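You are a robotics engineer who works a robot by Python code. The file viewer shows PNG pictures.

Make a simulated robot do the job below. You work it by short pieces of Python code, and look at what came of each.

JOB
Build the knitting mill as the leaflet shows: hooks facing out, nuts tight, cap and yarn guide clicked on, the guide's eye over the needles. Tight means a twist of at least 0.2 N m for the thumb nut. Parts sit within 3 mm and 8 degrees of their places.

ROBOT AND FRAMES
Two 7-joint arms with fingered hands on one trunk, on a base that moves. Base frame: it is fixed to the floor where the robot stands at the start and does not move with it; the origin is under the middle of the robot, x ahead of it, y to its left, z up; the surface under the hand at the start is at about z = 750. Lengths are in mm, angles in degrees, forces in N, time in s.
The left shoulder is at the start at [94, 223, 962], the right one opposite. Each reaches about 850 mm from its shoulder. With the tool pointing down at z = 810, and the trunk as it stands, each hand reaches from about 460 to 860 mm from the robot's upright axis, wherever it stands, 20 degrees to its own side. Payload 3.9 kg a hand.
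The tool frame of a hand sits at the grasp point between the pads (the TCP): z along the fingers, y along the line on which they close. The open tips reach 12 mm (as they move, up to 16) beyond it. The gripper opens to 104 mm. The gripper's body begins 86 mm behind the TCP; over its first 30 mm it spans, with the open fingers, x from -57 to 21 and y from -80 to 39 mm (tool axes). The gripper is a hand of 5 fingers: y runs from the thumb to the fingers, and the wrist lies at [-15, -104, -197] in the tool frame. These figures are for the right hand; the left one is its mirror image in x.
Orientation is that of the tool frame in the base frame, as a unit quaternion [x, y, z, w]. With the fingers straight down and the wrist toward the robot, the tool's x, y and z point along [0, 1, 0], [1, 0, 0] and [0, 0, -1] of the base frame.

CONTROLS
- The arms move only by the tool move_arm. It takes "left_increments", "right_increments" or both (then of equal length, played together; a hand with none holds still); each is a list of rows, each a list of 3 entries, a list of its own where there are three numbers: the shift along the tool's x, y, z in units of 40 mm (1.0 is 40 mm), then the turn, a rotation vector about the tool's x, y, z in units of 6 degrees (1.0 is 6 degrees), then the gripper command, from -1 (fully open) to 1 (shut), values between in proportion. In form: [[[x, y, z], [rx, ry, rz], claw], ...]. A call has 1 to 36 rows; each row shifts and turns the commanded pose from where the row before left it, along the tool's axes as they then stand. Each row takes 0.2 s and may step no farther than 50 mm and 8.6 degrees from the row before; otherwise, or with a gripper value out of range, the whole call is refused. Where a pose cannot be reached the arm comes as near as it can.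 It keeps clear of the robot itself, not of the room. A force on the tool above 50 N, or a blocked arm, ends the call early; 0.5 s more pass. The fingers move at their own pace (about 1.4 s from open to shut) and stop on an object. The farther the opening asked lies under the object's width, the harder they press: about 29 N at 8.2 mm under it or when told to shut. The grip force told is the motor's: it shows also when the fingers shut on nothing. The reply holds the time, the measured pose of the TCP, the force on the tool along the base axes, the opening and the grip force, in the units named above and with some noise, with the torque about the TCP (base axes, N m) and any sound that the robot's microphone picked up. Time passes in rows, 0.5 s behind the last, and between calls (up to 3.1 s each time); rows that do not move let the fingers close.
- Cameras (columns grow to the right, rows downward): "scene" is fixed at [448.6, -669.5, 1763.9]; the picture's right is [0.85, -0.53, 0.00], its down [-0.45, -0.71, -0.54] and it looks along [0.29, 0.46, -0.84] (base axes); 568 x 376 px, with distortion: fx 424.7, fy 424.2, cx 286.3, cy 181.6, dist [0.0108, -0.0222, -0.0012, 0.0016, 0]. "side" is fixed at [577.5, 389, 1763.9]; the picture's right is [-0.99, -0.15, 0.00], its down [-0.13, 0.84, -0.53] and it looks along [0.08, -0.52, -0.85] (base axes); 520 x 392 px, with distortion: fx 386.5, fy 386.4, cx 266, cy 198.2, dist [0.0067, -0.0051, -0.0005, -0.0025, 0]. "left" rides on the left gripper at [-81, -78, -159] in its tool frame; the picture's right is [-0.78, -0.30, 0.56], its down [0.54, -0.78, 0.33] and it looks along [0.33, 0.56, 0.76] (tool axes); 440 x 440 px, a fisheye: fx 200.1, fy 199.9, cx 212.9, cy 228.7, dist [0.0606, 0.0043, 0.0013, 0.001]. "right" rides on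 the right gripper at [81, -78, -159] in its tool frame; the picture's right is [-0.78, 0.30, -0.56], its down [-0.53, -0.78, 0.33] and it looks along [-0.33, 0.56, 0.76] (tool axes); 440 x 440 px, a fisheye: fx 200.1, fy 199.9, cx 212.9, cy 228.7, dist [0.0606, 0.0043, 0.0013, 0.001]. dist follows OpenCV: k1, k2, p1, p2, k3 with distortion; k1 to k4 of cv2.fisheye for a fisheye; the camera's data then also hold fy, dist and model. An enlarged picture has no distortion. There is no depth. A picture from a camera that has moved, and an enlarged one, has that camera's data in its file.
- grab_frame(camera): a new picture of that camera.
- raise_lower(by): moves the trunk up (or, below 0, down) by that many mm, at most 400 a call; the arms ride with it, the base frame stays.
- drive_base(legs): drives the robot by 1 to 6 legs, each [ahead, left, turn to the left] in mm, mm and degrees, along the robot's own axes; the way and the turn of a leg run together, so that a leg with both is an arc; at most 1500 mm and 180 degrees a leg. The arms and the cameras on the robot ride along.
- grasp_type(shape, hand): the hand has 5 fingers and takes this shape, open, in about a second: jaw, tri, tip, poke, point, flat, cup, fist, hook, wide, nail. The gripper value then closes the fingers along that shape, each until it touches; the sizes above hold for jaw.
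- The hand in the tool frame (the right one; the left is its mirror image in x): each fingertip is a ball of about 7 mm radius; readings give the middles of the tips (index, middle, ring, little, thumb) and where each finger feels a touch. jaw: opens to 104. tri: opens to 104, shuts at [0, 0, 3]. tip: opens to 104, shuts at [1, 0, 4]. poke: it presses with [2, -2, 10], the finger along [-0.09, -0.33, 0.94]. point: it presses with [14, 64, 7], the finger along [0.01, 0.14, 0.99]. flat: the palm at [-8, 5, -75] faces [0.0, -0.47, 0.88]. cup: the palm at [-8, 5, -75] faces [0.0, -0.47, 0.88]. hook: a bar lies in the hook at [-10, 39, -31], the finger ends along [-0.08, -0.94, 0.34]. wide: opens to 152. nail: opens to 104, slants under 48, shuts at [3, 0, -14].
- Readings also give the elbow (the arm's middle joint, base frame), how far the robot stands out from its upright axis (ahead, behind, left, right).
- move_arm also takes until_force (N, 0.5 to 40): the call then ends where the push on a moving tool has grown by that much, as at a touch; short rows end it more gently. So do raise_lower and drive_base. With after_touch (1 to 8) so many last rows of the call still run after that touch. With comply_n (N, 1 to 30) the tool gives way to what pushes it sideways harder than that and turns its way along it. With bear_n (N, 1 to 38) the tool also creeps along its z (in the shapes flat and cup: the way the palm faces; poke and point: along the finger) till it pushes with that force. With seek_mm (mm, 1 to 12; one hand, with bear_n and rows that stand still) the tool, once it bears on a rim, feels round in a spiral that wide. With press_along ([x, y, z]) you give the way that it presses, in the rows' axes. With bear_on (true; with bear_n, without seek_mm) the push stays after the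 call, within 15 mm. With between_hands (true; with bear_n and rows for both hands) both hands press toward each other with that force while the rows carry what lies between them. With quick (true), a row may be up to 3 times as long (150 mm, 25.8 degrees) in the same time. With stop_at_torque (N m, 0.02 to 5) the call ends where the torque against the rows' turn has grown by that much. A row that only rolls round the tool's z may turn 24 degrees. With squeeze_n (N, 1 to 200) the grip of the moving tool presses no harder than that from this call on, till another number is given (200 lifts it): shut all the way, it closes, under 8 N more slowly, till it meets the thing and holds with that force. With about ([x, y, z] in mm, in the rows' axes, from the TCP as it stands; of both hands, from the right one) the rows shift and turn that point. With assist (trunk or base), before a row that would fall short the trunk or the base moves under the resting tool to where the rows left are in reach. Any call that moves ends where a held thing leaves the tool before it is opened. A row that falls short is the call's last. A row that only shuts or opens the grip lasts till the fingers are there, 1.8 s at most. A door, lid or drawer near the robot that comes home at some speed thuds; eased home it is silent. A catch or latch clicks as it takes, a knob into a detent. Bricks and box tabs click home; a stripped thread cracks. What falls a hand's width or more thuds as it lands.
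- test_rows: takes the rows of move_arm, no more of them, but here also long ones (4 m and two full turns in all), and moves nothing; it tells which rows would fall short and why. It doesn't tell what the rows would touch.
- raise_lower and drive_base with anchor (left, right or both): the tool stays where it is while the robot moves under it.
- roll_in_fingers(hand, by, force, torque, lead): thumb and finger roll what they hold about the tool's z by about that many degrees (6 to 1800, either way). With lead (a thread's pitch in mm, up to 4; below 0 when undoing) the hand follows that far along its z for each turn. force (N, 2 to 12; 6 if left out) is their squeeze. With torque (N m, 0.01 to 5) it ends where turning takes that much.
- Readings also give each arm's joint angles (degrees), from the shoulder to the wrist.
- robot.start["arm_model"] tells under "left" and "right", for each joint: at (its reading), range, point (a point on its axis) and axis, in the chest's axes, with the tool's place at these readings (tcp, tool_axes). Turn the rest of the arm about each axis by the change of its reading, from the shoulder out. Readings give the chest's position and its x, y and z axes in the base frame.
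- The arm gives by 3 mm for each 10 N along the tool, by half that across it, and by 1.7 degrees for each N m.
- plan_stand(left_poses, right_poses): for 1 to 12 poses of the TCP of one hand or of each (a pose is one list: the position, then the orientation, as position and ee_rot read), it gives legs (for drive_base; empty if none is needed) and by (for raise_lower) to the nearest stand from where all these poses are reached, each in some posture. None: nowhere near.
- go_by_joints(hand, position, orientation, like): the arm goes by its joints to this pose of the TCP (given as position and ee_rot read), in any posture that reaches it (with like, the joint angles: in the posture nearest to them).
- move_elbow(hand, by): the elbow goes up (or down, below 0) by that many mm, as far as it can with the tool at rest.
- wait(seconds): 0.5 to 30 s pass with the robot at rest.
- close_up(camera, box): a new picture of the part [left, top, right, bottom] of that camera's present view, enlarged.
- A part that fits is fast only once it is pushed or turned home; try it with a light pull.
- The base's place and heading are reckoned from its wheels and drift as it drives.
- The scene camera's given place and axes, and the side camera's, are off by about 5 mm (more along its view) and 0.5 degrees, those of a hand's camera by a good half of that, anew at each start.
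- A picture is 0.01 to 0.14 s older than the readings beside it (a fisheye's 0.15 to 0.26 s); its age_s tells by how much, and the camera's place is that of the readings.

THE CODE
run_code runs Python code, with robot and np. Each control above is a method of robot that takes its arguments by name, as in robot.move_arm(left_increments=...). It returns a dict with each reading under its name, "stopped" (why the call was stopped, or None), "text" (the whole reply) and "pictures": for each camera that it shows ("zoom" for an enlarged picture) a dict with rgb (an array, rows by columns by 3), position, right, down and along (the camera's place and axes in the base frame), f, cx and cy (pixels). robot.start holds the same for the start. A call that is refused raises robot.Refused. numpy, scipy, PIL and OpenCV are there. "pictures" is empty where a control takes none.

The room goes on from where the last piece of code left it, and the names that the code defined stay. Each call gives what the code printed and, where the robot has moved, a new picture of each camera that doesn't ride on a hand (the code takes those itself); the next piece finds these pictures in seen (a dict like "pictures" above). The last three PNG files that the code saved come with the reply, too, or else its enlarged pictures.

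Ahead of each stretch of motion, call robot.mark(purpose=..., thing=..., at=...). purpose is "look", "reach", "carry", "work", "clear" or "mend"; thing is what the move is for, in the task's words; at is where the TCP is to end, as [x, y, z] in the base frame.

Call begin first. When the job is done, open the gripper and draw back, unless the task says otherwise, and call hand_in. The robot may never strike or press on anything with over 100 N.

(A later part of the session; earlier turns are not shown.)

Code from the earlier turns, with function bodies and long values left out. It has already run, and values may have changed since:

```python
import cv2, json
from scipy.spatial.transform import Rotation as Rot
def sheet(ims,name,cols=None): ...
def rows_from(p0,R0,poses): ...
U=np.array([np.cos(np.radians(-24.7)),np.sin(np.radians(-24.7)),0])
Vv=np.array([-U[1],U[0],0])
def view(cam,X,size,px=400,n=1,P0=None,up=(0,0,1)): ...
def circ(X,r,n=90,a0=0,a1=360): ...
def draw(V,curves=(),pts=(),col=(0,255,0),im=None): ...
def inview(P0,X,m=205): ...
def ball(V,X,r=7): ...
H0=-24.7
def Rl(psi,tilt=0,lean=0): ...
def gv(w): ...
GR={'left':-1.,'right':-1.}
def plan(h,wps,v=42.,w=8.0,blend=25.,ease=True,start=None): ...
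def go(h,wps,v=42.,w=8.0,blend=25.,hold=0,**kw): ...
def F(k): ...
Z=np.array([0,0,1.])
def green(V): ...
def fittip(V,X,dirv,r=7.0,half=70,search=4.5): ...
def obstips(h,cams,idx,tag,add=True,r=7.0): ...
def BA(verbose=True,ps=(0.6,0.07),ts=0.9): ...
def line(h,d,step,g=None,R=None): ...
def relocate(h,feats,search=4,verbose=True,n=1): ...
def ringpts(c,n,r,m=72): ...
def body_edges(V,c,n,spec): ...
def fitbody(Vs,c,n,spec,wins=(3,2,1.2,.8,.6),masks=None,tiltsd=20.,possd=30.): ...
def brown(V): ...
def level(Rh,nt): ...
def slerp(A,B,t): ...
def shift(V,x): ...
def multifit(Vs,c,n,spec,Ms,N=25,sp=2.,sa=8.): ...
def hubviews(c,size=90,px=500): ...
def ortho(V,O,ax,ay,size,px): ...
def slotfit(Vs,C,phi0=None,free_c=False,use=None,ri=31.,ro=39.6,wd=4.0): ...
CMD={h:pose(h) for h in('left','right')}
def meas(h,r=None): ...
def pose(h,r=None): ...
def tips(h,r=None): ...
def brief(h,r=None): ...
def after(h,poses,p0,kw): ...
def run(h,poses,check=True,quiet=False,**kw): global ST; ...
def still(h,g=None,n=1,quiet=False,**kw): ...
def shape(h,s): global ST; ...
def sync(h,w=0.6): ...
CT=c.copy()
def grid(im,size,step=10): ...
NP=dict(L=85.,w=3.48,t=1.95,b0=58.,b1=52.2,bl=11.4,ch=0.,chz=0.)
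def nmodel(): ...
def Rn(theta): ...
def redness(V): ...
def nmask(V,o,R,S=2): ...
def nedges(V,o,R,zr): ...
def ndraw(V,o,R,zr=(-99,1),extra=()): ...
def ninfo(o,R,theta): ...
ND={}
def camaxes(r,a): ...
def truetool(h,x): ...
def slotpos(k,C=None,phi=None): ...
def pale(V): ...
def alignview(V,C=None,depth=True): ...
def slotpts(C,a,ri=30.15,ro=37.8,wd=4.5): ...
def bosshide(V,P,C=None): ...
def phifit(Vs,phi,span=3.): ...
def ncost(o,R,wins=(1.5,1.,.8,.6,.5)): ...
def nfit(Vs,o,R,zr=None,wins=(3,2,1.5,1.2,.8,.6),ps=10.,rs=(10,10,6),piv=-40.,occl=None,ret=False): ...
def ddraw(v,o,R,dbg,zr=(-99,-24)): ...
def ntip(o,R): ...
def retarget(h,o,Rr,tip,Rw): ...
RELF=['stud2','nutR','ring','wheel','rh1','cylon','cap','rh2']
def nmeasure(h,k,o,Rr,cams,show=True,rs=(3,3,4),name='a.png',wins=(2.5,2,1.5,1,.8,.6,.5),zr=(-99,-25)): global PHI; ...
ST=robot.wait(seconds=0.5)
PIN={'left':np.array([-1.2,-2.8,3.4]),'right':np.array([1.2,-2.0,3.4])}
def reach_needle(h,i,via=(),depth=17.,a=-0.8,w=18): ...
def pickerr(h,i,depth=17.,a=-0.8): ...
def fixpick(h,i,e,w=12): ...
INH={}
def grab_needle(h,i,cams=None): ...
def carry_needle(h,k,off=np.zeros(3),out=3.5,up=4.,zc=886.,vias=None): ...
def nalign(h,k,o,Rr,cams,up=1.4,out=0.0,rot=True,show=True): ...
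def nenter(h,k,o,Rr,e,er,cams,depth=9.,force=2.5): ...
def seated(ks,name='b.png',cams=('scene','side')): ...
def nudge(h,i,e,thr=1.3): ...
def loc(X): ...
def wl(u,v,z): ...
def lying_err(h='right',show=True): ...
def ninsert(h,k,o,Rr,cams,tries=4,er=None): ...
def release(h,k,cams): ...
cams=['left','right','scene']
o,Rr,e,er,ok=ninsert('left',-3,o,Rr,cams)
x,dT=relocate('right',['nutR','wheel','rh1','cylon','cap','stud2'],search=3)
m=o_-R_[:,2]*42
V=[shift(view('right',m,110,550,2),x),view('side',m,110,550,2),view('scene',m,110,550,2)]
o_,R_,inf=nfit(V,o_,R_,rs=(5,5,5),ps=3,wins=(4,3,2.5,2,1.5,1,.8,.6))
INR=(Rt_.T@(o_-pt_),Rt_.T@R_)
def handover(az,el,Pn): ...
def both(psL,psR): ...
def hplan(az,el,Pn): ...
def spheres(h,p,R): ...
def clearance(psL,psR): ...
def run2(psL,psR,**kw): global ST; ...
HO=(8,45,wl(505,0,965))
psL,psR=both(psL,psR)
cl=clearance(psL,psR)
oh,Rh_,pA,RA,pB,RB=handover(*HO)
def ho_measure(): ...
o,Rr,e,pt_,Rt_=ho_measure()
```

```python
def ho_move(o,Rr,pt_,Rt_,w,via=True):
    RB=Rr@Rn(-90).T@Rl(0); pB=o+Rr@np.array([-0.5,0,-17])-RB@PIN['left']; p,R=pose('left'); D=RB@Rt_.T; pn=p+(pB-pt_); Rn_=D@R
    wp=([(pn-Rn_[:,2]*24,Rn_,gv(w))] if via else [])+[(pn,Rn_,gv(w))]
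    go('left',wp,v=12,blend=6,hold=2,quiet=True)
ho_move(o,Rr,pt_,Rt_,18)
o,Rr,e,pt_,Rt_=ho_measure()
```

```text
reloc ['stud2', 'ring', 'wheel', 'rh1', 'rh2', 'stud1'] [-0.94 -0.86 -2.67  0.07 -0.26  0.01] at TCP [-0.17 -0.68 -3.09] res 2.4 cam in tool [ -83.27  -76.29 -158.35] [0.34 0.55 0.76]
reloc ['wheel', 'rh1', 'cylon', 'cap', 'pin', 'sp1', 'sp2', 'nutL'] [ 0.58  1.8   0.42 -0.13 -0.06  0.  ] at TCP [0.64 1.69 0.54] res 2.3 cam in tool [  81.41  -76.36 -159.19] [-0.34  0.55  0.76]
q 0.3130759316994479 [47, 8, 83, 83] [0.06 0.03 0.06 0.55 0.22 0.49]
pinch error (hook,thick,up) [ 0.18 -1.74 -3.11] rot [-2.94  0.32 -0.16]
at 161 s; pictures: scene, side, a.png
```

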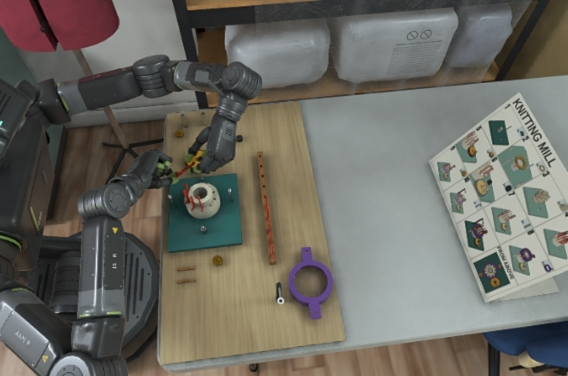

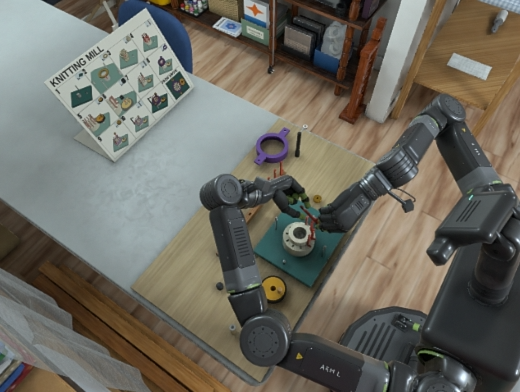

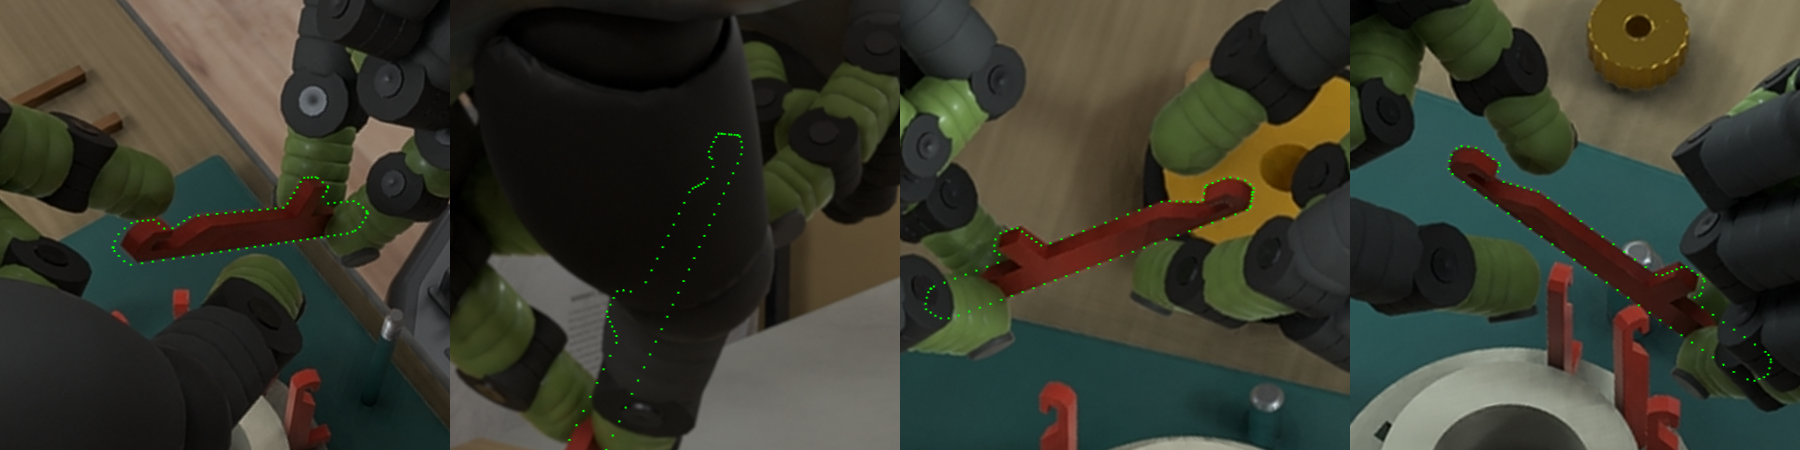

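```python
pm,Rm=meas('left'); print(Rr.T@(pm+Rm@PIN['left']-o))
still('left',1.0,1,squeeze_n=8,quiet=True); still('left',1.0,2)
tch=ST.get('left_touch'); print(tch)
if ST['left_finger_force']>6 and tch and 'left_touch' in ST['text']:
    still('right',gv(20),1)
    V=[view(cm,o-Rr[:,2]*35,110,450,1) for cm in('left','scene','side')]; sheet(V,'a.png')
```

```text
[  0.74  -4.82 -18.4 ]
left t 163.2 p [556.1 -83.5 962.8] psi -80.4 z [-41.4  12. ] F [-0.9, 0.1, 0.4] [-0.33, -0.1, 0.1] T [0.04, -0.01, 0.03] w 0.1 gf 8.1 ['left_touch: [[-1.6, -0.4, 4.6], -, -, -, [-0.2, -2.3, 3.3]]', 'right_touch: [[1.4, 1.7, 3.8], -, -, -, [0.7, -2.2, 4.6]]']
   meas-cmd [-1.46  0.78 -1.31] [ 0.03 -0.19 -0.19] rows 2
[[-1.6, -0.4, 4.6], None, None, None, [-0.2, -2.3, 3.3]]
right t 165.0 p [513.4 -70.4 929.8] psi 99.7 z [38.  -4.1] F [0.4, -0.4, 0.4] [0.11, 0.2, 0.14] T [0.04, -0.01, 0.01] w 18.8 gf 0.0 ['left_touch: [[-1.2, 0.0, 4.5], -, -, -, [-0.7, -4.0, 3.8]]']
   meas-cmd [ 1.02  2.86 -0.67] [ 0.16  0.12 -0.09] rows 1
at 165 s; pictures: scene, side, a.png
```

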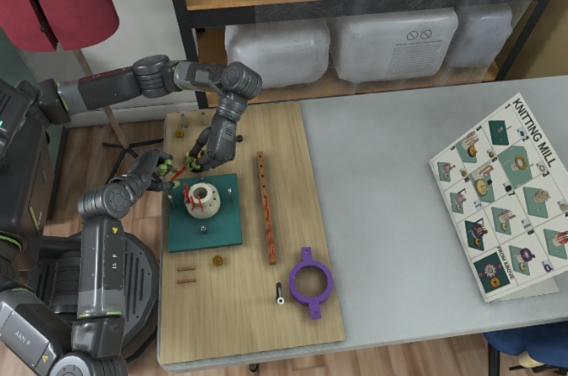

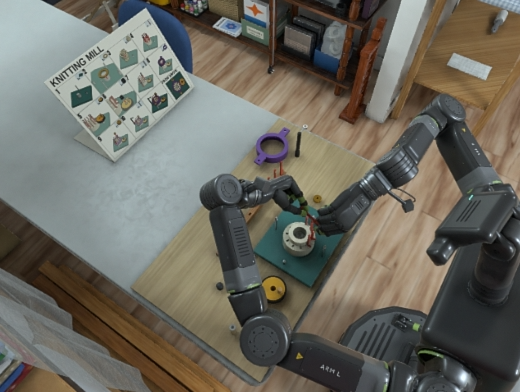

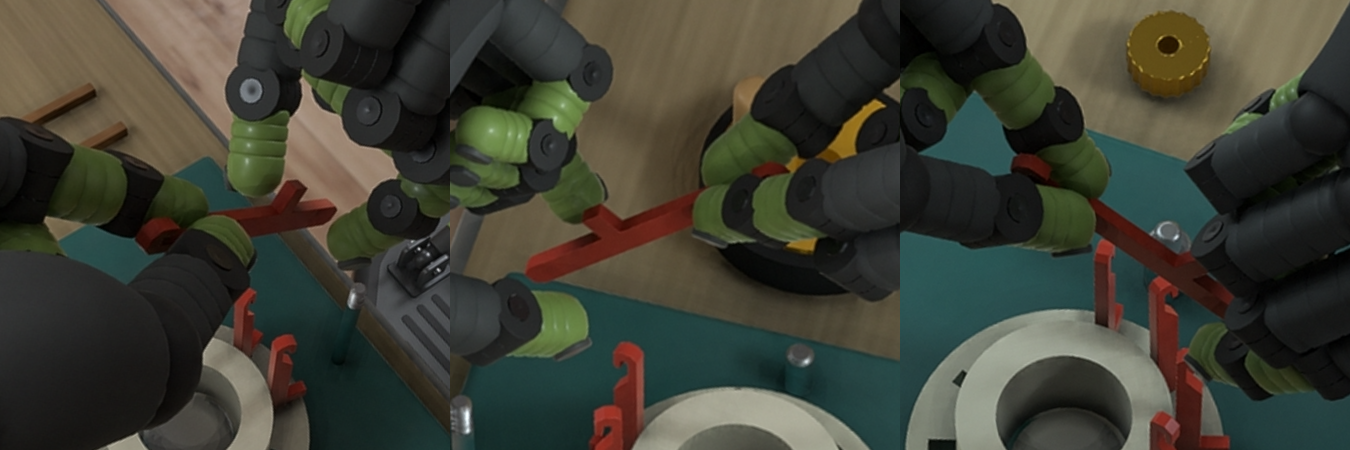

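```python
x,dT=relocate('left',['stud2','ring','wheel','cylon','stud1','nutR'],search=3); m=o-Rr[:,2]*50
V=[view('scene',m,100,500,2),view('side',m,100,500,2)]
o,Rr,inf=nfit(V,o,Rr,zr=[(-99,-24)]*2,rs=(4,4,4),ps=3,wins=(4,3,2.5,2,1.5,1,.8,.6)); print(inf['q'],inf['n'])
pt_,Rt_=truetool('left',x); pm,Rm=meas('left'); pt_=(pt_+pm)/2; INH['left']=(Rt_.T@(o-pt_),Rt_.T@Rr); print(INH['left'],ntip(*INH['left']))
S,th=slotpos(-4); o_t,R_t=INH['left']; Rt=Rot.from_matrix(Rn(th)@R_t.T).as_matrix(); tip=S+Z*7+Rn(th)[:,0]*4.5; pt=tip-Rt@ntip(o_t,R_t)-(pt_-CMD['left'][0])*.4
p,R=pose('right'); psR=plan('right',[(p-R[:,2]*35,R,gv(22)),(wl(405,-95,965),Rl(10),gv(20))],v=25,w=8,blend=15)
p,R=pose('left'); psL=[(p,R,1.)]*3+plan('left',[(np.r_[pt[:2],965],Rt,None),(pt,Rt,None)],v=28,w=7,blend=20)
psL,psR=both(psL+psL[-1:]*2,psR); cl=clearance(psL,psR); print(cl); assert cl.min()>15
robot.mark(purpose='carry',thing='needle',at=(pt-Z*16).tolist())
run2(psL,psR); print(ST['left_elbow'],ST['left_joint angles'])
x,dT=relocate('left',RELF,search=3); pt_,Rt_=truetool('left',x)
cams=['left','right','side']
o,Rr,e,er,Vs=nmeasure('left',-4,pt_+Rt_@o_t,Rt_@R_t,cams,rs=(3,3,6),name='b.png',wins=(4,3,2.5,2,1.5,1,.8,.6,.5))
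```

```text
reloc ['stud2', 'ring', 'wheel', 'cylon'] [ 0.42 -0.66 -2.25  0.1  -0.03  0.04] at TCP [ 0.54 -0.4  -2.39] res 0.1 cam in tool [ -83.25  -76.12 -158.53] [0.34 0.55 0.76]
0.5330968667796916 [84, 39]
(array([ -1.39,  -1.8 , -17.01]), array([[-1.  , -0.03, -0.01],
       [-0.03,  1.  ,  0.03],
       [ 0.  ,  0.03, -1.  ]])) [-0.89 -4.61 68.64]
[39. 49. 52. 53. 55. 59. 60. 59. 57. 52. 51. 55. 61. 64. 62. 64. 67. 69. 69. 69.]
left t 169.1 p [547.2 -51.2 896. ] psi -141.2 z [-1.8 -0.3] F [0.3, 0.3, 0.2] [0.43, -0.53, -0.54] T [0.02, -0.01, 0.03] w 0.1 gf 7.8 ['left_touch: [[-1.8, 1.5, 3.6], -, -, -, [-0.7, -3.3, 3.1]]']
right t 169.1 p [ 420.6 -125.7  965.2] psi 10.2 z [-0.2 -0.1] F [-1.0, 0.4, -0.1] [-0.26, -0.05, -0.42] T [0.02, -0.01, -0.01] w 18.2 gf 0.0 ['left_touch: [[-1.8, 1.5, 3.6], -, -, -, [-0.7, -3.3, 3.1]]']
[598.1, 238.7, 970.6] [107.8, 18.9, -66.2, 77.3, 124.8, -104.2, -69.9]
reloc ['stud2', 'wheel', 'rh1', 'cylon'] [-0.9  -0.75 -0.35  0.06  0.1  -0.05] at TCP [-1.27 -0.52 -0.34] res 0.2 cam in tool [ -80.56  -78.   -161.35] [0.33 0.56 0.76]
  align side [ 0.01 -0.15  0.08] 0.2
  tip-slot (out,tang,up) [ 3.49 -4.19  8.28] rot [-3.9   0.35 -0.5 ] q 0.50 [46, 62, 59] sd [0.04 0.05 0.12 0.2  0.15 0.53] phi 30.66 [30.91, 30.48, 30.39]
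at 169 s; pictures: scene, side, b.png
```

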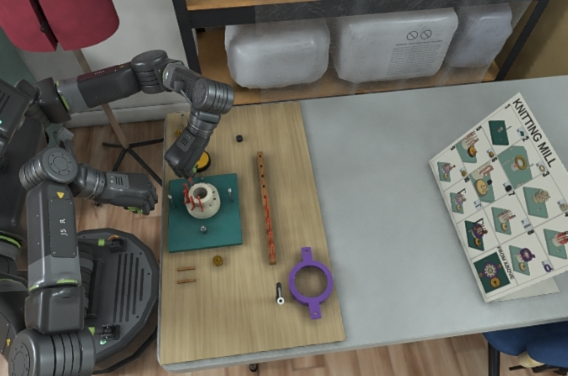

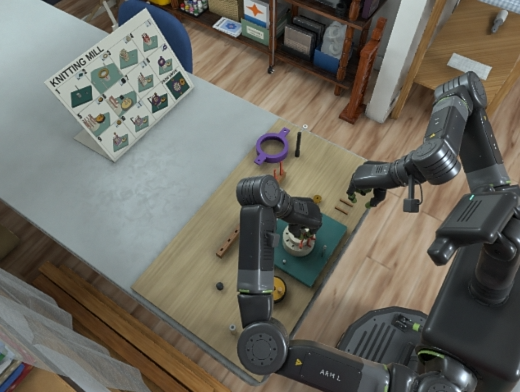

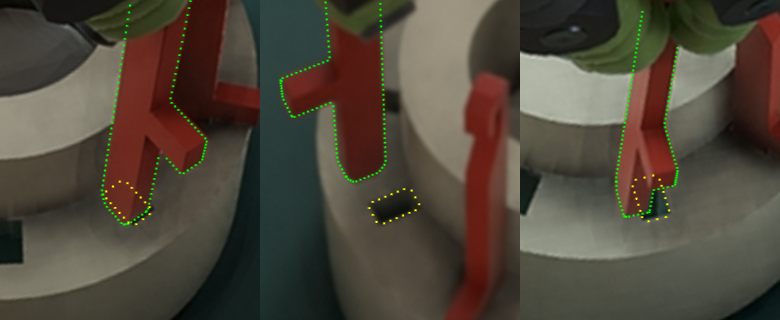

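```python
def ninsert(h,k,o,Rr,cams,tries=4,er=None):
    up=2.3; rot=True
    for t in range(tries):
        o,Rr,e,er,Vs=nalign(h,k,o,Rr,cams,up=up,out=0.2,rot=rot)
        if e[2]<-1.0 or (abs(e[1])<0.38 and abs(e[0])<1.1 and abs(er[2])<3.5 and abs(er[0])<2): break
        up=1.9; rot=max(abs(er[0]),abs(er[1]))>1.6 or abs(er[2])>2.5
        if e[2]<0.9: p,R=pose(h); run(h,[(p+Z*2,R,1.)]*3,quiet=True); o,Rr,e,er,Vs=nmeasure(h,k,o+Z*2,Rr,cams)
    else:
        print('  not aligned'); return o,Rr,e,er,False
    o,Rr,e,er,Vs=nenter(h,k,o,Rr,e,er,cams,depth=float(np.clip(24.5+INH[h][0][2],7.5,10)))
    return o,Rr,e,er,e[2]<-5.8
o,Rr,e,er,ok=ninsert('left',-4,o,Rr,cams); print(ok)
if ok: good=release('left',-4,cams)
```

```text
moved [-3.73 -0.47 -5.76] F [-0.46, -0.12, 0.18] 
  align side [-0.01 -0.15  0.07] 0.19
  tip-slot (out,tang,up) [0.18 0.26 2.2 ] rot [-0.24 -0.3  -0.05] q 0.45 [49, 58, 44] sd [0.05 0.05 0.13 0.21 0.16 0.53] phi 30.46 [30.52, 30.48, 30.38]
  enter dz -9.7 F [-0.1, -0.9, 0.4] 
  align right [-0.36 -0.19 -0.29] 0.37
  align side [ 0.01 -0.15  0.07] 0.17
  tip-slot (out,tang,up) [-0.01  0.46 -6.8 ] rot [-0.6  -0.3   0.16] q 0.41 [29, 42, 36] sd [0.06 0.06 0.15 0.36 0.24 0.56] phi 30.61 [30.85, 30.58, 30.34]
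True
left t 173.5 p [548.8 -53.8 880.2] psi -140.7 z [-5.6 -0.6] F [0.3, -0.5, 0.0] [0.11, -0.11, 0.04] T [-0.04, -0.01, 0.01] w 9.9 gf 0.1 []
   meas-cmd [ 0.4  -0.39  0.92] [ 0.11 -0.14 -0.23] rows 3
  align side [ 0.05 -0.18  0.09] 0.18
  tip-slot (out,tang,up) [ -0.05   1.13 -27.21] rot [ 0.79  0.24 -3.29] q 0.27 [34, 41, 28] sd [0.11 0.08 0.16 0.2  0.14 0.75] phi 30.58 [30.65, 30.83, 30.47]
  released True
at 174 s; pictures: scene, side, a.png, c.png
```

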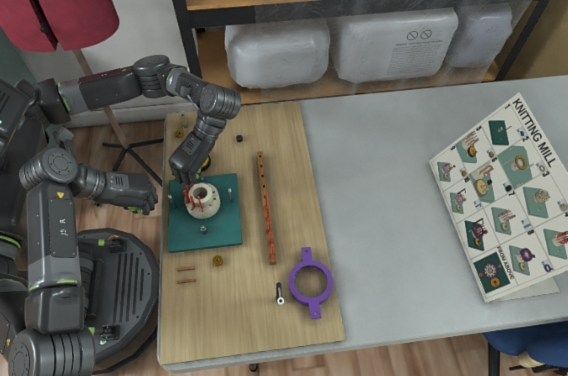

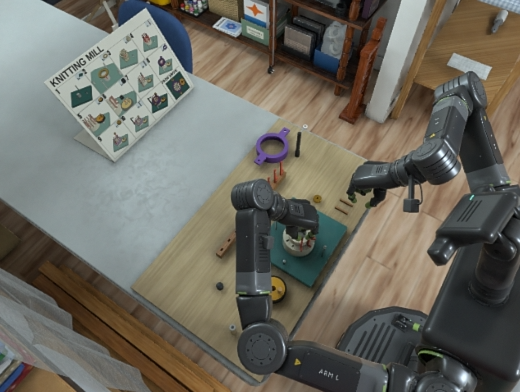

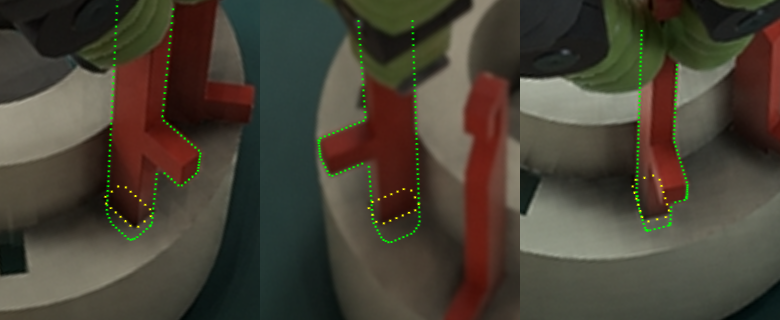

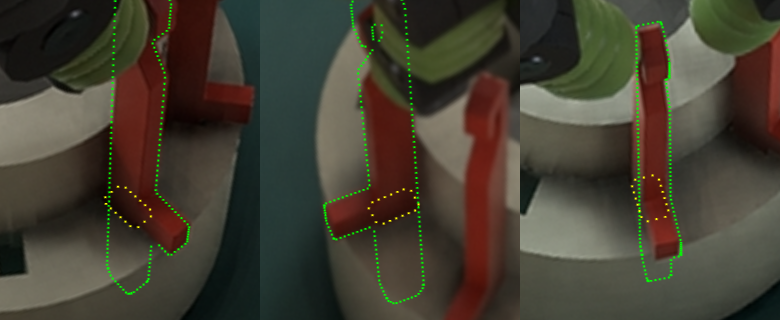

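```python
sync('right',0.5)
PIN['right']=np.array([1.0,-0.4,3.6])
p,R=pose('left'); psL=plan('left',[(p+Z*45,R,gv(14)),(wl(635,205,935),Rl(-108),gv(40))],v=32,w=7,blend=24)
o5,R5=ND[5]; g=o5+R5@np.array([-0.5,0,-17])-Rl(0)@PIN['right']
psR=[(*pose('right'),GR['right'])]*3+plan('right',[(np.r_[wl(620,-70,0)[:2],925],Rl(3),gv(18)),(g+Z*42,Rl(0),gv(18)),(g,Rl(0),gv(18))],v=32,blend=24)
psL,psR=both(psL,psR+psR[-1:]*2); cl=clearance(psL,psR); print(cl); assert cl.min()>20
robot.mark(purpose='reach',thing='needle',at=g.tolist())
run2(psL,psR); print(ST['left_elbow'])
PICKF=['cap','rh1','rh2','ring','wheel','eye']
e,pt_=pickerr('right',5,a=-0.5)
seated([0,-1,-2,-3,-4])
```

```text
[ 73.  75. 103. 119. 129. 143. 159. 165. 169. 164. 139. 112.  90.  84.  86.  86.  86.]
left t 177.9 p [754.5  47.1 935.5] psi -108.1 z [-0.2 -0.2] F [0.0, -0.1, 0.0] [0.15, 0.01, -0.08] T [0.0, -0.01, 0.05] w 40.4 gf 0.0 []
right t 177.9 p [ 694.  -186.5  831.1] psi 0.2 z [0. 0.] F [-0.3, -0.4, 0.1] [0.06, -0.08, -0.09] T [0.02, 0.01, 0.0] w 16.7 gf 0.0 []
[600.3, 271.9, 1021.9]
Traceback (most recent call last):
  File "code97", line 11, in <module>
    e,pt_=pickerr('right',5,a=-0.5)
          ~~~~~~~^^^^^^^^^^^^^^^^^^
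  File "code69", line 12, in pickerr
    o,Rr=ND[i]; x,dT=relocate(h,PICKF,search=3)
                     ~~~~~~~~^^^^^^^^^^^^^^^^^^
  File "code36", line 10, in relocate
    o=ob[0][1]['position']
      ~~^^^
IndexError: list index out of range
at 178 s; pictures: scene, side, 2436_zoom.png, 2437_zoom.png, 2438_zoom.png
```

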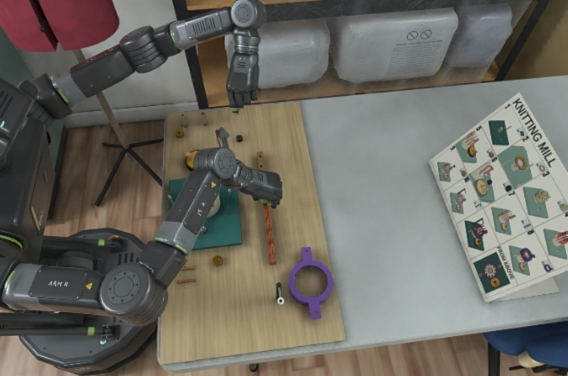

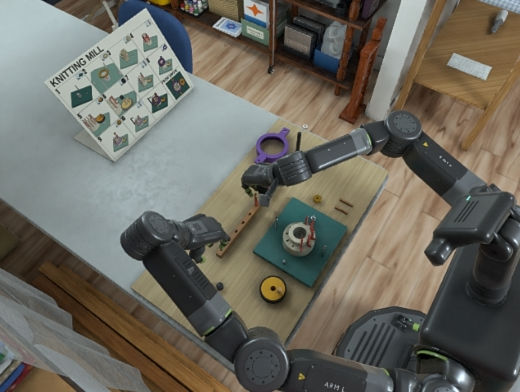

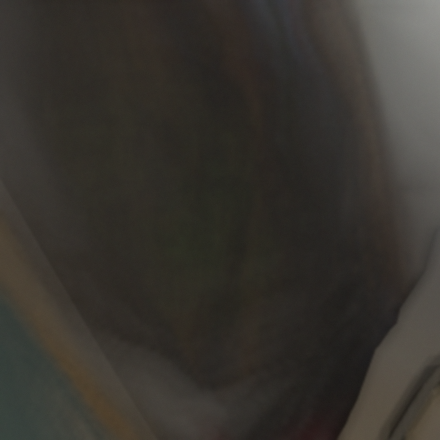

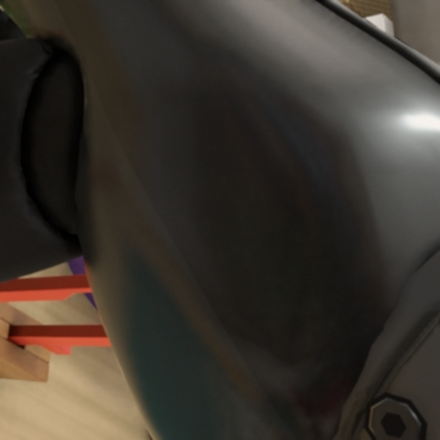

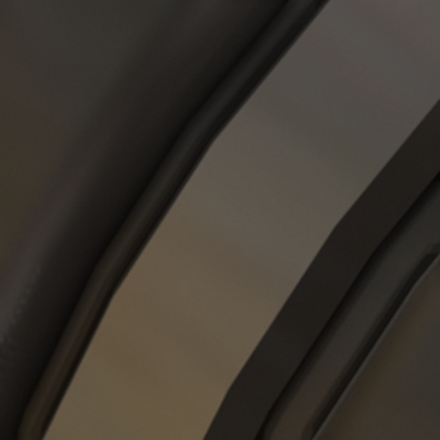

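```python
_reloc=relocate
def relocate(h,feats,search=4,verbose=True,n=1):
    try: return _reloc(h,feats,search,verbose,n)
    except IndexError:
        if verbose: print('  no landmarks')
        return np.zeros(6),np.zeros(3)
PICKF=['stud1','axle','nutR','cylon','cap']
e,pt_=pickerr('right',5,a=-0.5)
seated([0,-1,-2,-3,-4])
```

```text
reloc ['stud1'] [ 0.    1.01 -0.24  0.07 -0.   -0.01] at TCP [-0.01  1.19 -0.36] res 0.1 cam in tool [  79.21  -78.36 -157.71] [-0.33  0.56  0.76]
  pinch error (hook,thick,up) [ 0.65 -0.55 -2.34] needle seen off [-0.41  0.   -0.08] q 0.67 true-cmd [-0.81 -0.33 -2.34] elbow [336.2, -322.1, 1006.0]
  seated: ['k0 dz 0.1 q0.29', 'k-1 dz 0.9 q0.22', 'k-2 dz 0.6 q0.24', 'k-3 dz -0.1 q0.35', 'k-4 dz 0.3 q0.34']
at 178 s; pictures: a.png, b.png
```

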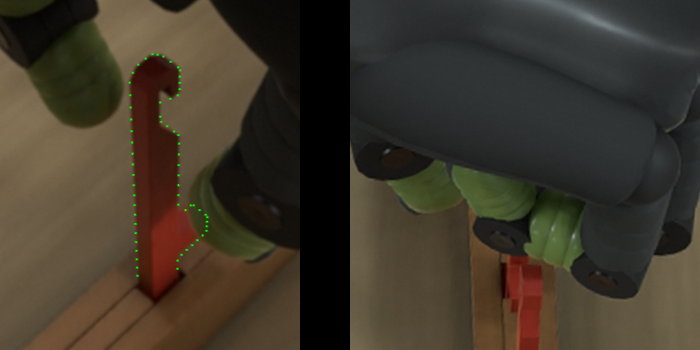

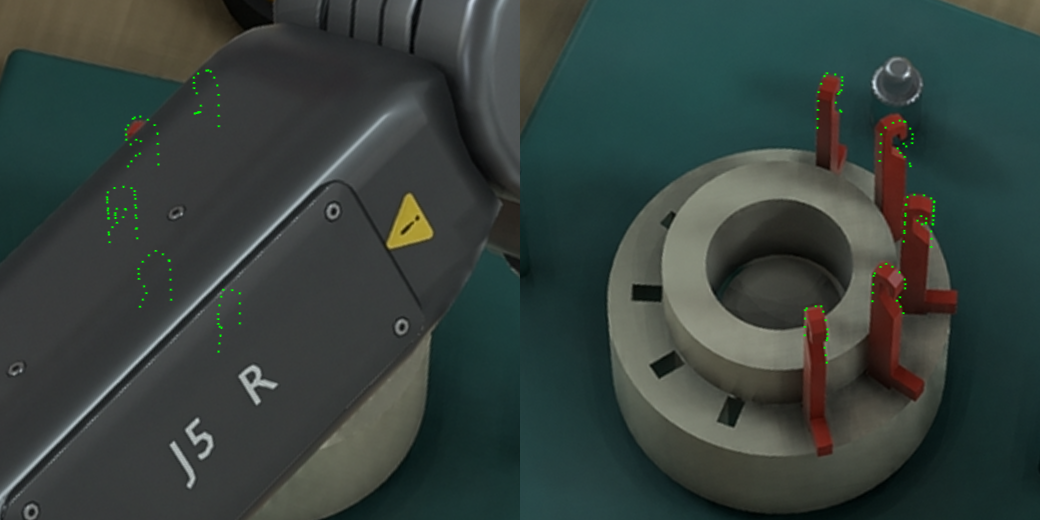

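```python
def pickerr(h,i,depth=17.,a=-0.5):
    o,Rr=ND[i]; x,dT=relocate(h,PICKF,search=3,verbose=False)
    pt_,Rt_=truetool(h,x); V=shift(view(h,o-Z*35,84,500,1),x); al=V['along']
    o1,R1,inf=nfit([V],o,Rr,zr=[(-62,1)],rs=(.01,.01,.01),ps=1.5); dn=o1-o; dn=dn-al*(dn@al); pt_=pt_-dn; pt_=pt_+al*(al@(meas(h)[0]-pt_))*0.6
    e=Rr.T@(pt_+Rt_@PIN[h]-o)-np.array([a,0,-depth]); print('  pinch error (hook,thick,up)',e,'q %.2f'%inf['q'],'true-cmd',pt_-CMD[h][0])
    sheet([ndraw(V,o1,R1,(-62,1))[50:400,100:400],view('side',o-Z*20,70,350)['rgb']],'a.png')
    return e,pt_
def grab_needle(h,i):
    o,Rr=ND[i]
    still(h,1.0,1,squeeze_n=8,quiet=True)
    if ST['stopped']: print('  stop:',ST['stopped'])
    still(h,1.0,2)
    x,dT=relocate(h,PICKF,search=3,verbose=False); pt_,Rt_=truetool(h,x); m=o-Z*40; pt_=(pt_+meas(h)[0])/2
    xl,_=relocate('left',['cap','wheel','pin','stud1','cylon','nutR'],search=3,verbose=False)
    Vs=[shift(view(h,m,84,500,2),x),view('side',m,84,500,2),view('scene',m,84,500,2),shift(view('left',m,84,500,2),xl)]
    o1,R1,inf=nfit(Vs,o,Rr,zr=[(-62,-24)]*4,rs=(2,2,6),ps=2.,piv=-62); print('  in rack',ninfo(o1,R1,-90),'q %.2f'%inf['q'],inf['n'])
    p,R=pose(h); INH[h]=(Rt_.T@(o1-pt_),Rt_.T@R1); print('  in hand top',INH[h][0],'tip',ntip(*INH[h]),ST[h+'_fingertips'][0],ST[h+'_fingertips'][4])
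    return pt_-p
def carry_plan(h,k,off=np.zeros(3),out=4.,up=6.,zc=858.):
    S,th=slotpos(k); o_t,R_t=INH[h]; Rt=Rot.from_matrix(Rn(th)@R_t.T).as_matrix(); tip_t=ntip(o_t,R_t)
    tip=S+Z*up+Rn(th)[:,0]*out; pt=tip-Rt@tip_t-off; p,R=pose(h); zt=zc+(pt[2]-tip[2]); dpsi=th+90
    Rm=lambda t:Rot.from_rotvec(Z*np.radians(dpsi*t)).as_matrix()@R; pa=pt+Rn(th)[:,0]*14
    ps=line(h,[0,0,10],5)
    wp=[(p+Z*34,R,None),(np.r_[p[:2],zt],Rm(.12),None),(np.r_[(p+(pa-p)*.6)[:2],zt],Rm(.55),None),(np.r_[pa[:2],zt],Rm(.97),None),(pt,Rt,None)]
    ps+=plan(h,wp,v=36,w=8.2,blend=20,start=ps[-1][:2]); return ps+ps[-1:]*2,pt
def carry_run(h,ps,pt):
    oth='left' if h=='right' else 'right'; still_=[(*pose(oth),0)]*len(ps); cl=clearance(still_,ps) if h=='right' else clearance(ps,still_); print('  rows',len(ps),'clear',cl.min()); assert cl.min()>15 and len(ps)<=36
    robot.mark(purpose='carry',thing='needle',at=(pt-Z*14).tolist())
    run(h,ps); print('  elbow',ST[h+'_elbow'],ST[h+'_joint angles'])
    x,dT=relocate(h,RELF,search=3,verbose=False); pt_,Rt_=truetool(h,x); o_t,R_t=INH[h]
    return pt_+Rt_@o_t,Rt_@R_t
e,pt_=pickerr('right',5)
nudge('right',5,e,1.0)
off=grab_needle('right',5)
ps,pt=carry_plan('right',5,off*.4); print(len(ps),clearance([(*pose('left'),0)]*len(ps),ps))
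print(robot.test_rows(right_increments=rows_from(*pose('right'),ps[:36]))['text'])
```

```text
pinch error (hook,thick,up) [ 0.43 -0.77 -1.97] q 0.68 true-cmd [-0.91 -0.05 -1.96]
right t 180.2 p [ 694.7 -186.1  832.6] psi 0.2 z [0. 0.] F [-0.5, -0.5, 0.6] [-0.26, -0.1, 1.17] T [-0.04, 0.01, -0.01] w 9.1 gf 8.0 ['right_touch: [[1.7, 2.5, 2.1], -, -, -, [1.6, -1.6, 1.1]]']
   meas-cmd [ 0.21 -0.93 -1.05] [0.  0.  0.2] rows 2
  in rack top [ 694.91 -185.05  844.31] tip [ 691.31 -183.84  758.69] rot(about hook,thick,up) [-2.54 -0.03 11.09] q 0.27 [27, 24, 17, 0]
  in hand top [  1.27   0.54 -12.07] tip [ 0.92 -3.32 73.55] [1.9, 7.0, 3.1] [1.8, -8.0, 2.3]
28 [ 85.  84.  85. 101. 121. 141. 148. 138. 129. 121. 115. 110. 107. 102.  97.  94.  90.  86.  83.  84.  86.  89.  87.  80.  75.  79.  79.  79.]
right hand would fall short: row 25 (row 25: joint 5, 6 at its end (1 is at the shoulder); short by 12.0 mm and 4.0 degrees; another posture of the arm reaches the last pose; with assist the robot looks for a place from which the rows are in reach)
right fingertips at the last pose, as now bent (base frame): [[565.0, -47.0, 895.0], [581.0, -44.0, 957.0], [593.0, -33.0, 963.0], [601.0, -24.0, 967.0], [578.0, -55.0, 896.0]]
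at 180 s; pictures: scene, side, a.png
```

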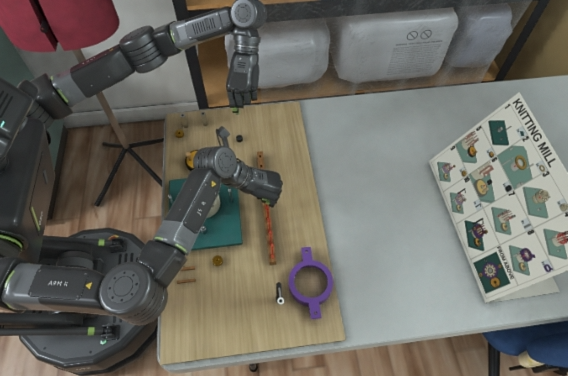

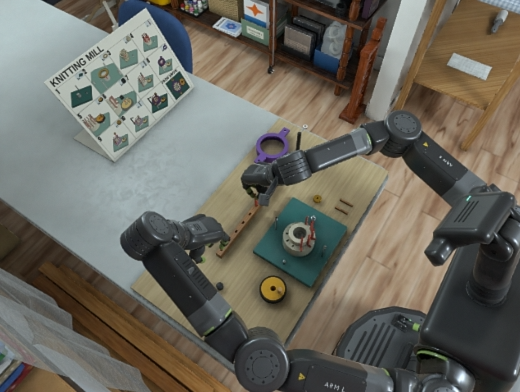

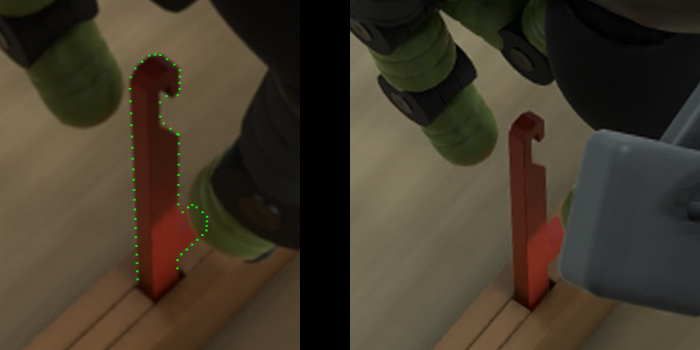

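```python
def carry_plan(h,k,off=np.zeros(3),out=4.,up=6.,zc=856.,late=0.85):
    S,th=slotpos(k); o_t,R_t=INH[h]; Rt=Rot.from_matrix(Rn(th)@R_t.T).as_matrix(); tip_t=ntip(o_t,R_t)
    tip=S+Z*up+Rn(th)[:,0]*out; pt=tip-Rt@tip_t-off; p,R=pose(h); zt=zc+(pt[2]-tip[2]); dpsi=(np.degrees(np.arctan2(Rt[1,1],Rt[0,1]))-H0+20)%360-20
    Rm=lambda t:Rot.from_rotvec(Z*np.radians(dpsi*t)).as_matrix()@R; pa=pt+Rn(th)[:,0]*16
    ps=line(h,[0,0,10],5)
    wp=[(p+Z*34,R,None),(np.r_[p[:2],zt],Rm(.12),None),(np.r_[(p+(pa-p)*.6)[:2],zt],Rm(.5),None),(np.r_[pa[:2],zt-5],Rm(late),None),(np.r_[(pa*.6+pt*.4)[:2],pt[2]+4],Rm(.97),None),(pt,Rt,None)]
    ps+=plan(h,wp,v=36,w=8.2,blend=20,start=ps[-1][:2]); return ps+ps[-1:]*2,pt
o_t,R_t=INH['right']; tp=ntip(o_t,R_t); R_t=R_t@Rot.from_rotvec(Z*np.radians(-5)).as_matrix(); INH['right']=(o_t,R_t)
ps,pt=carry_plan('right',5,off*.4); pe,Re,_=ps[-1]
def tt(ps): return robot.test_rows(right_increments=rows_from(*pose('right'),ps))['text'].split('right fingertips')[0].strip()[:330]
print(len(ps),tt(ps))
for nm,rv in(('yaw+6',[0,0,6]),('yaw+12',[0,0,12]),('u+4',U*4),('u-4',-U*4),('v+4',Vv*4),('v-4',-Vv*4)):
    print(nm,tt(ps[:-2]+[(pe,Rot.from_rotvec(np.radians(rv)).as_matrix()@Re,1)]))
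```

```text
27 every row is in reach
yaw+6 right hand would fall short: row 26 (row 26: joint 5, 6 at its end (1 is at the shoulder); short by 1.0 mm and 4.0 degrees; no clear posture reaches the last pose from here; it does with the base 100.0 mm ahead and 0.0 to the left; it does with the tool turned by [-6.0, -14.0, 0.0] degrees about the base axes; with assist the ro
yaw+12 right hand would fall short: row 26 (row 26: joint 5, 6 at its end (1 is at the shoulder); short by 1.0 mm and 10.0 degrees; no clear posture reaches the last pose from here; it does with the base 100.0 mm ahead and 0.0 to the left; it does with the tool turned by [-4.0, -14.0, 0.0] degrees about the base axes; with assist the r
u+4 every row is in reach
u-4 every row is in reach
v+4 right hand would fall short: row 26 (row 26: joint 5, 6 at its end (1 is at the shoulder); short by 0.0 mm and 4.0 degrees; no clear posture reaches the last pose from here; it does with the base 100.0 mm ahead and 0.0 to the left; it does with the tool turned by [-7.0, -13.0, 0.0] degrees about the base axes; with assist the ro
v-4 every row is in reach
at 180 s; pictures: scene, side
```

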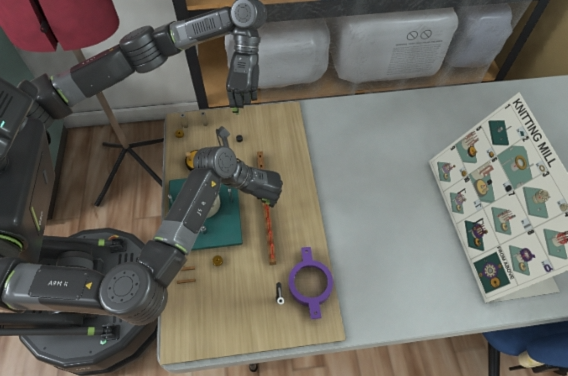

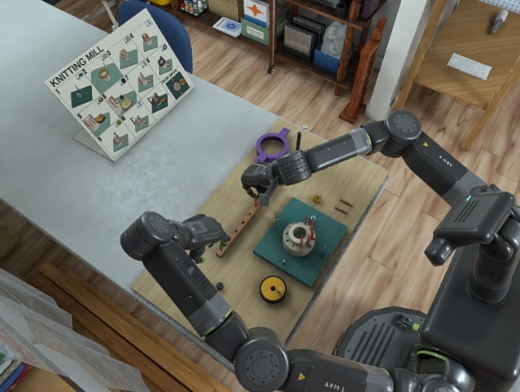

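```python
o,Rr=carry_run('right',ps,pt)
cams=['side','left','right']
o,Rr,e,er,Vs=nmeasure('right',5,o,Rr,cams,rs=(3,3,8),name='b.png',wins=(5,4,3,2.5,2,1.5,1,.8,.6,.5))
```

```text
rows 27 clear 70.0
right t 186.9 p [572.8 -49.2 898.1] psi 175.1 z [-2.5  1.1] F [-0.5, -0.2, -0.5] [0.13, 0.03, -0.16] T [-0.03, 0.02, 0.0] w 5.3 gf 8.3 ['right_touch: [[1.4, 1.8, 2.8], -, -, -, [1.8, -1.6, 3.3]]']
   meas-cmd [ 0.39  0.26 -0.27] [-0.    0.12 -0.26] rows 27
  elbow [381.7, -174.4, 1086.0] [131.9, -9.4, -119.0, 41.5, 161.5, -114.1, -125.2]
  align side [ 0.12 -0.14  0.06] 0.19
  align left [0. 0. 0.] 0.0
  tip-slot (out,tang,up) [ 5.37 -2.25  7.27] rot [-1.55 -0.36 -5.05] q 0.26 [26, 0, 56] sd [0.07 0.14 0.19 0.39 0.22 0.9 ] phi 30.79 [31.05, 29.28, 30.74]
at 187 s; pictures: scene, side, b.png
```

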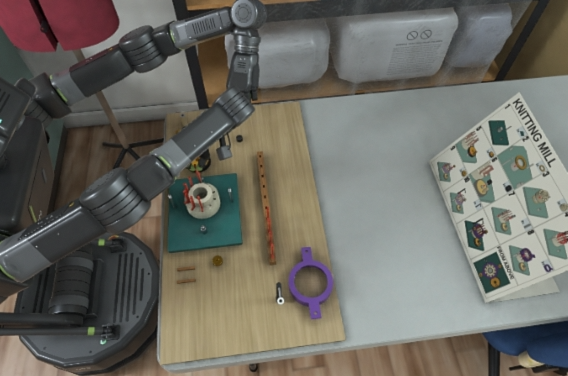

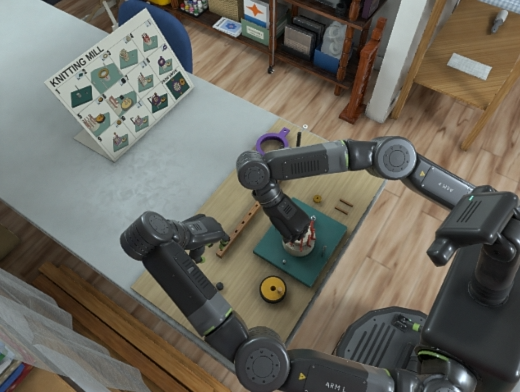

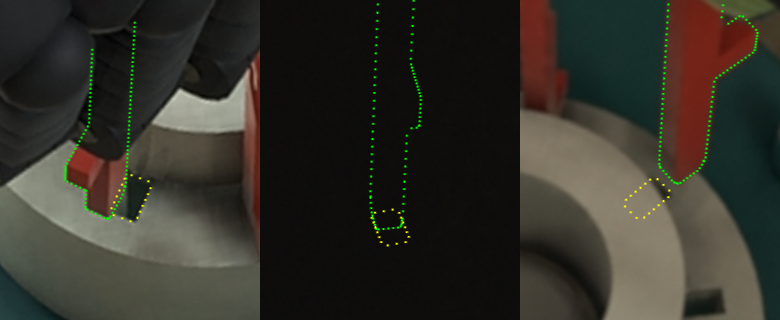

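```python
PL=robot.grab_frame(camera='left')['pictures']['left']; print(loc(PL['position']))
sheet([cv2.resize(draw(PL,[circ(CT,44)],[CT]),(600,600))],'c.png')
cams=['side','scene','right']
o,Rr,e,er,Vs=nmeasure('right',5,o,Rr,cams,rs=(3,3,8),name='b.png',wins=(3,2.5,2,1.5,1,.8,.6,.5))
sheet([cv2.resize(ndraw(v,o,Rr,(-99,-25)),(500,500),interpolation=cv2.INTER_AREA) for v in Vs],'b.png')
```

```text
[ 582.73  303.54 1095.1 ]
  align side [ 0.11 -0.13  0.06] 0.17
  tip-slot (out,tang,up) [ 5.42 -2.22  7.45] rot [-1.68 -0.27 -5.23] q 0.46 [26, 61, 55] sd [0.04 0.08 0.17 0.27 0.12 0.5 ] phi 30.76 [31.02, 30.72, 30.75]
at 187 s; pictures: c.png, b.png
```

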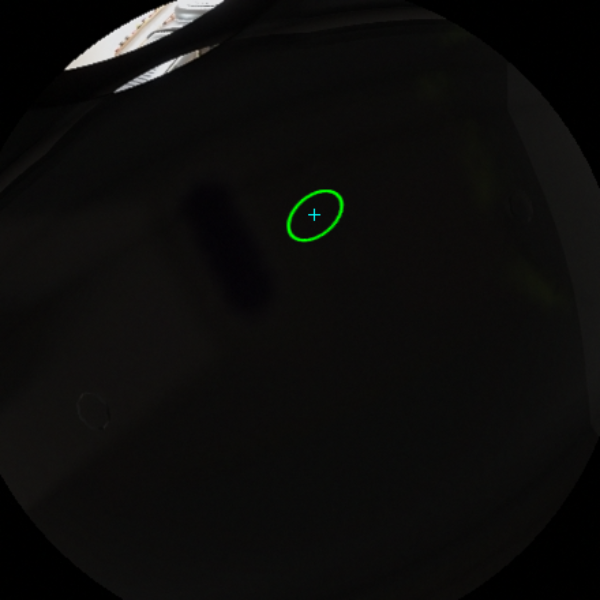

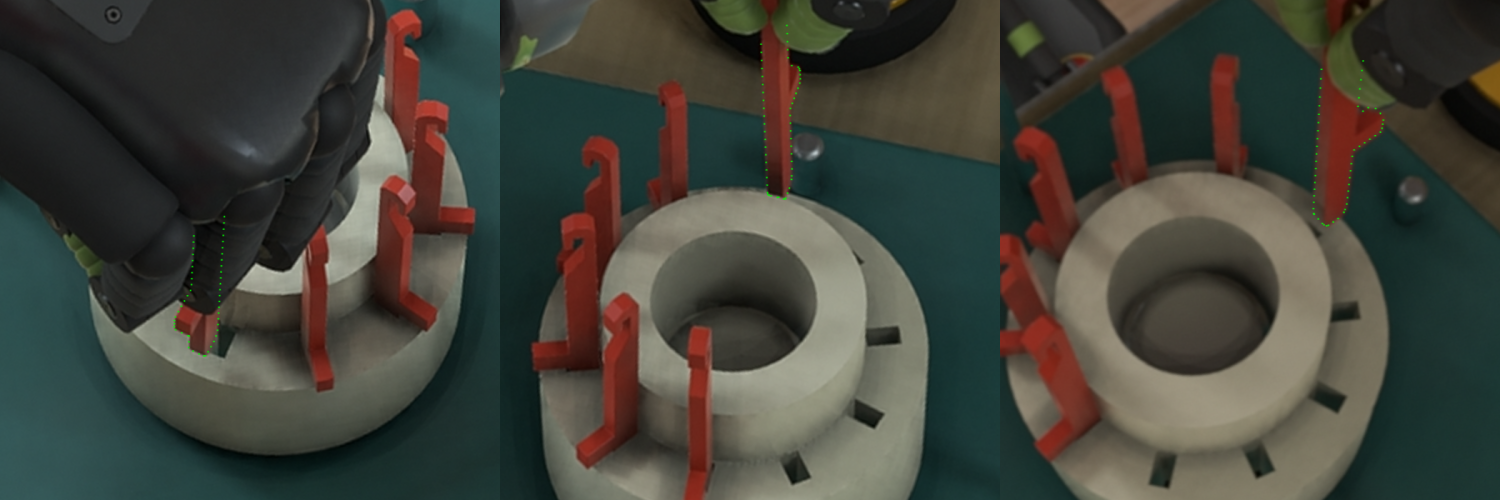

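```python
S,th=slotpos(5); p,R=pose('right')
for yaw,tl in((0,0),(-1,0),(-2,0),(0,-1.6),(-1,-1.6),(-2,-1.6),(-3,-1.6)):
    Rw=Rn(th)@Rot.from_rotvec(np.radians([tl,0,yaw])).as_matrix(); pn,Rh=retarget('right',o,Rr,S+Z*2.3,Rw)
    print(yaw,tl,tt([(pn,Rh,1),(pn-Z*11,Rh,1)])[:130])
```

```text
0 0 right hand would fall short: row 1 (row 1: joint 5, 6 at its end (1 is at the shoulder); short by 5.0 mm and 4.0 degrees; no clear
-1 0 right hand would fall short: row 1 (row 1: joint 5, 6 at its end (1 is at the shoulder); short by 5.0 mm and 3.0 degrees; another 
-2 0 right hand would fall short: row 1 (row 1: joint 5, 6 at its end (1 is at the shoulder); short by 4.0 mm and 2.0 degrees; another 
0 -1.6 every row is in reach
-1 -1.6 every row is in reach
-2 -1.6 every row is in reach
-3 -1.6 every row is in reach
at 187 s; pictures: scene, side
```

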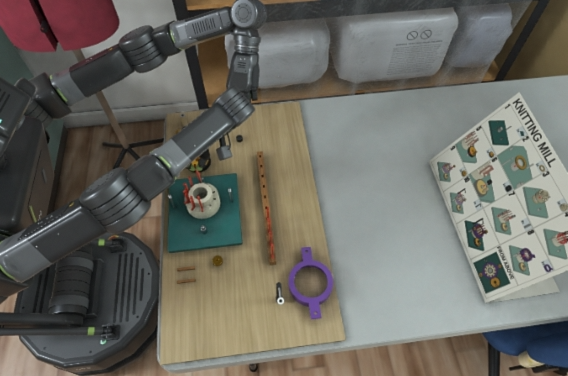

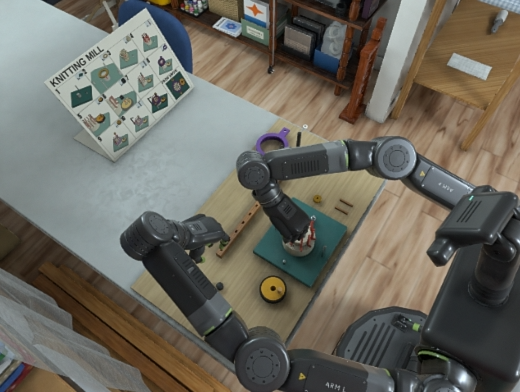

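```python
def nalign(h,k,o,Rr,cams,up=1.4,out=0.0,rot=True,show=True,bias=(0,0,0)):
    S,th=slotpos(k); Rw=Rn(th)@Rot.from_rotvec(np.radians(bias)).as_matrix() if rot else Rr; tip=S+Z*up+Rn(th)[:,0]*out
    pn,Rh=retarget(h,o,Rr,tip,Rw); p,R=pose(h)
    ps=[(pn,Rh,1.)]*3
    if np.linalg.norm(pn-p)>3: ps=[(p+(pn-p)*[.7,.7,.5],slerp(R,Rh,.7),1.)]+ps
    run(h,ps,quiet=True); print('  moved',Rn(th).T@(pn-p),'F',ST.get(h+'_mean force'),ST['stopped'] or '',[l for l in ST['text'].split('\n') if 'short' in l])
    return nmeasure(h,k,tip+Rw[:,2]*NP['L'],Rw,cams,show=show,rs=(1.5,1.5,2))
def ninsert(h,k,o,Rr,cams,tries=4,bias=(0,0,0)):
    up=2.3; rot=True
    for t in range(tries):
        o,Rr,e,er,Vs=nalign(h,k,o,Rr,cams,up=up,out=0.2,rot=rot,bias=bias); eb=er-np.array(bias)
        if e[2]<-1.0 or (abs(e[1])<0.38 and abs(e[0])<1.1 and abs(er[2])<3.5 and abs(eb[0])<2): break
        up=1.9; rot=max(abs(eb[0]),abs(eb[1]))>1.6 or abs(eb[2])>2.5
        if e[2]<0.9: p,R=pose(h); run(h,[(p+Z*2,R,1.)]*3,quiet=True); o,Rr,e,er,Vs=nmeasure(h,k,o+Z*2,Rr,cams)
    else:
        print('  not aligned'); return o,Rr,e,er,False
    o,Rr,e,er,Vs=nenter(h,k,o,Rr,e,eb,cams,depth=float(np.clip(24.5+INH[h][0][2],7.5,10)))
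    return o,Rr,e,er,e[2]<-5.8
o,Rr,e,er,ok=ninsert('right',5,o,Rr,cams,bias=(-1.9,0,-1.3)); print(ok,ST['right_joint angles'],ST['right_gripper_width'])
```

```text
moved [-4.93  2.51 -5.16] F [-0.21, -0.12, 0.01]  []
  align side [ 0.04 -0.1   0.05] 0.13
  tip-slot (out,tang,up) [1.17 0.56 1.79] rot [-1.61 -0.89 -0.91] q 0.40 [11, 44, 54] sd [0.05 0.11 0.23 0.48 0.16 0.51] phi 30.72 [30.76, 30.71, 30.73]
  moved [-0.97 -0.56  0.11] F [0.3, 0.11, -0.32]  []
  align side [ 0.01 -0.08  0.04] 0.12
  tip-slot (out,tang,up) [0.44 0.15 1.98] rot [-1.76 -0.64 -0.83] q 0.39 [9, 46, 47] sd [0.05 0.13 0.23 0.52 0.16 0.53] phi 30.70 [30.62, 30.7, 30.73]
  enter dz -12.0 F [0.8, 0.5, 0.2] 
  align side [ 0.04 -0.09  0.04] 0.11
  tip-slot (out,tang,up) [ -0.3    0.02 -10.13] rot [-2.42 -1.28 -1.09] q 0.40 [3, 37, 38] sd [0.09 0.22 0.34 0.7  0.29 0.64] phi 30.72 [30.64, 30.7, 30.74]
True [127.5, -6.7, -109.2, 45.5, 150.6, -114.7, -123.8] 5.3
at 190 s; pictures: scene, side, a.png
```

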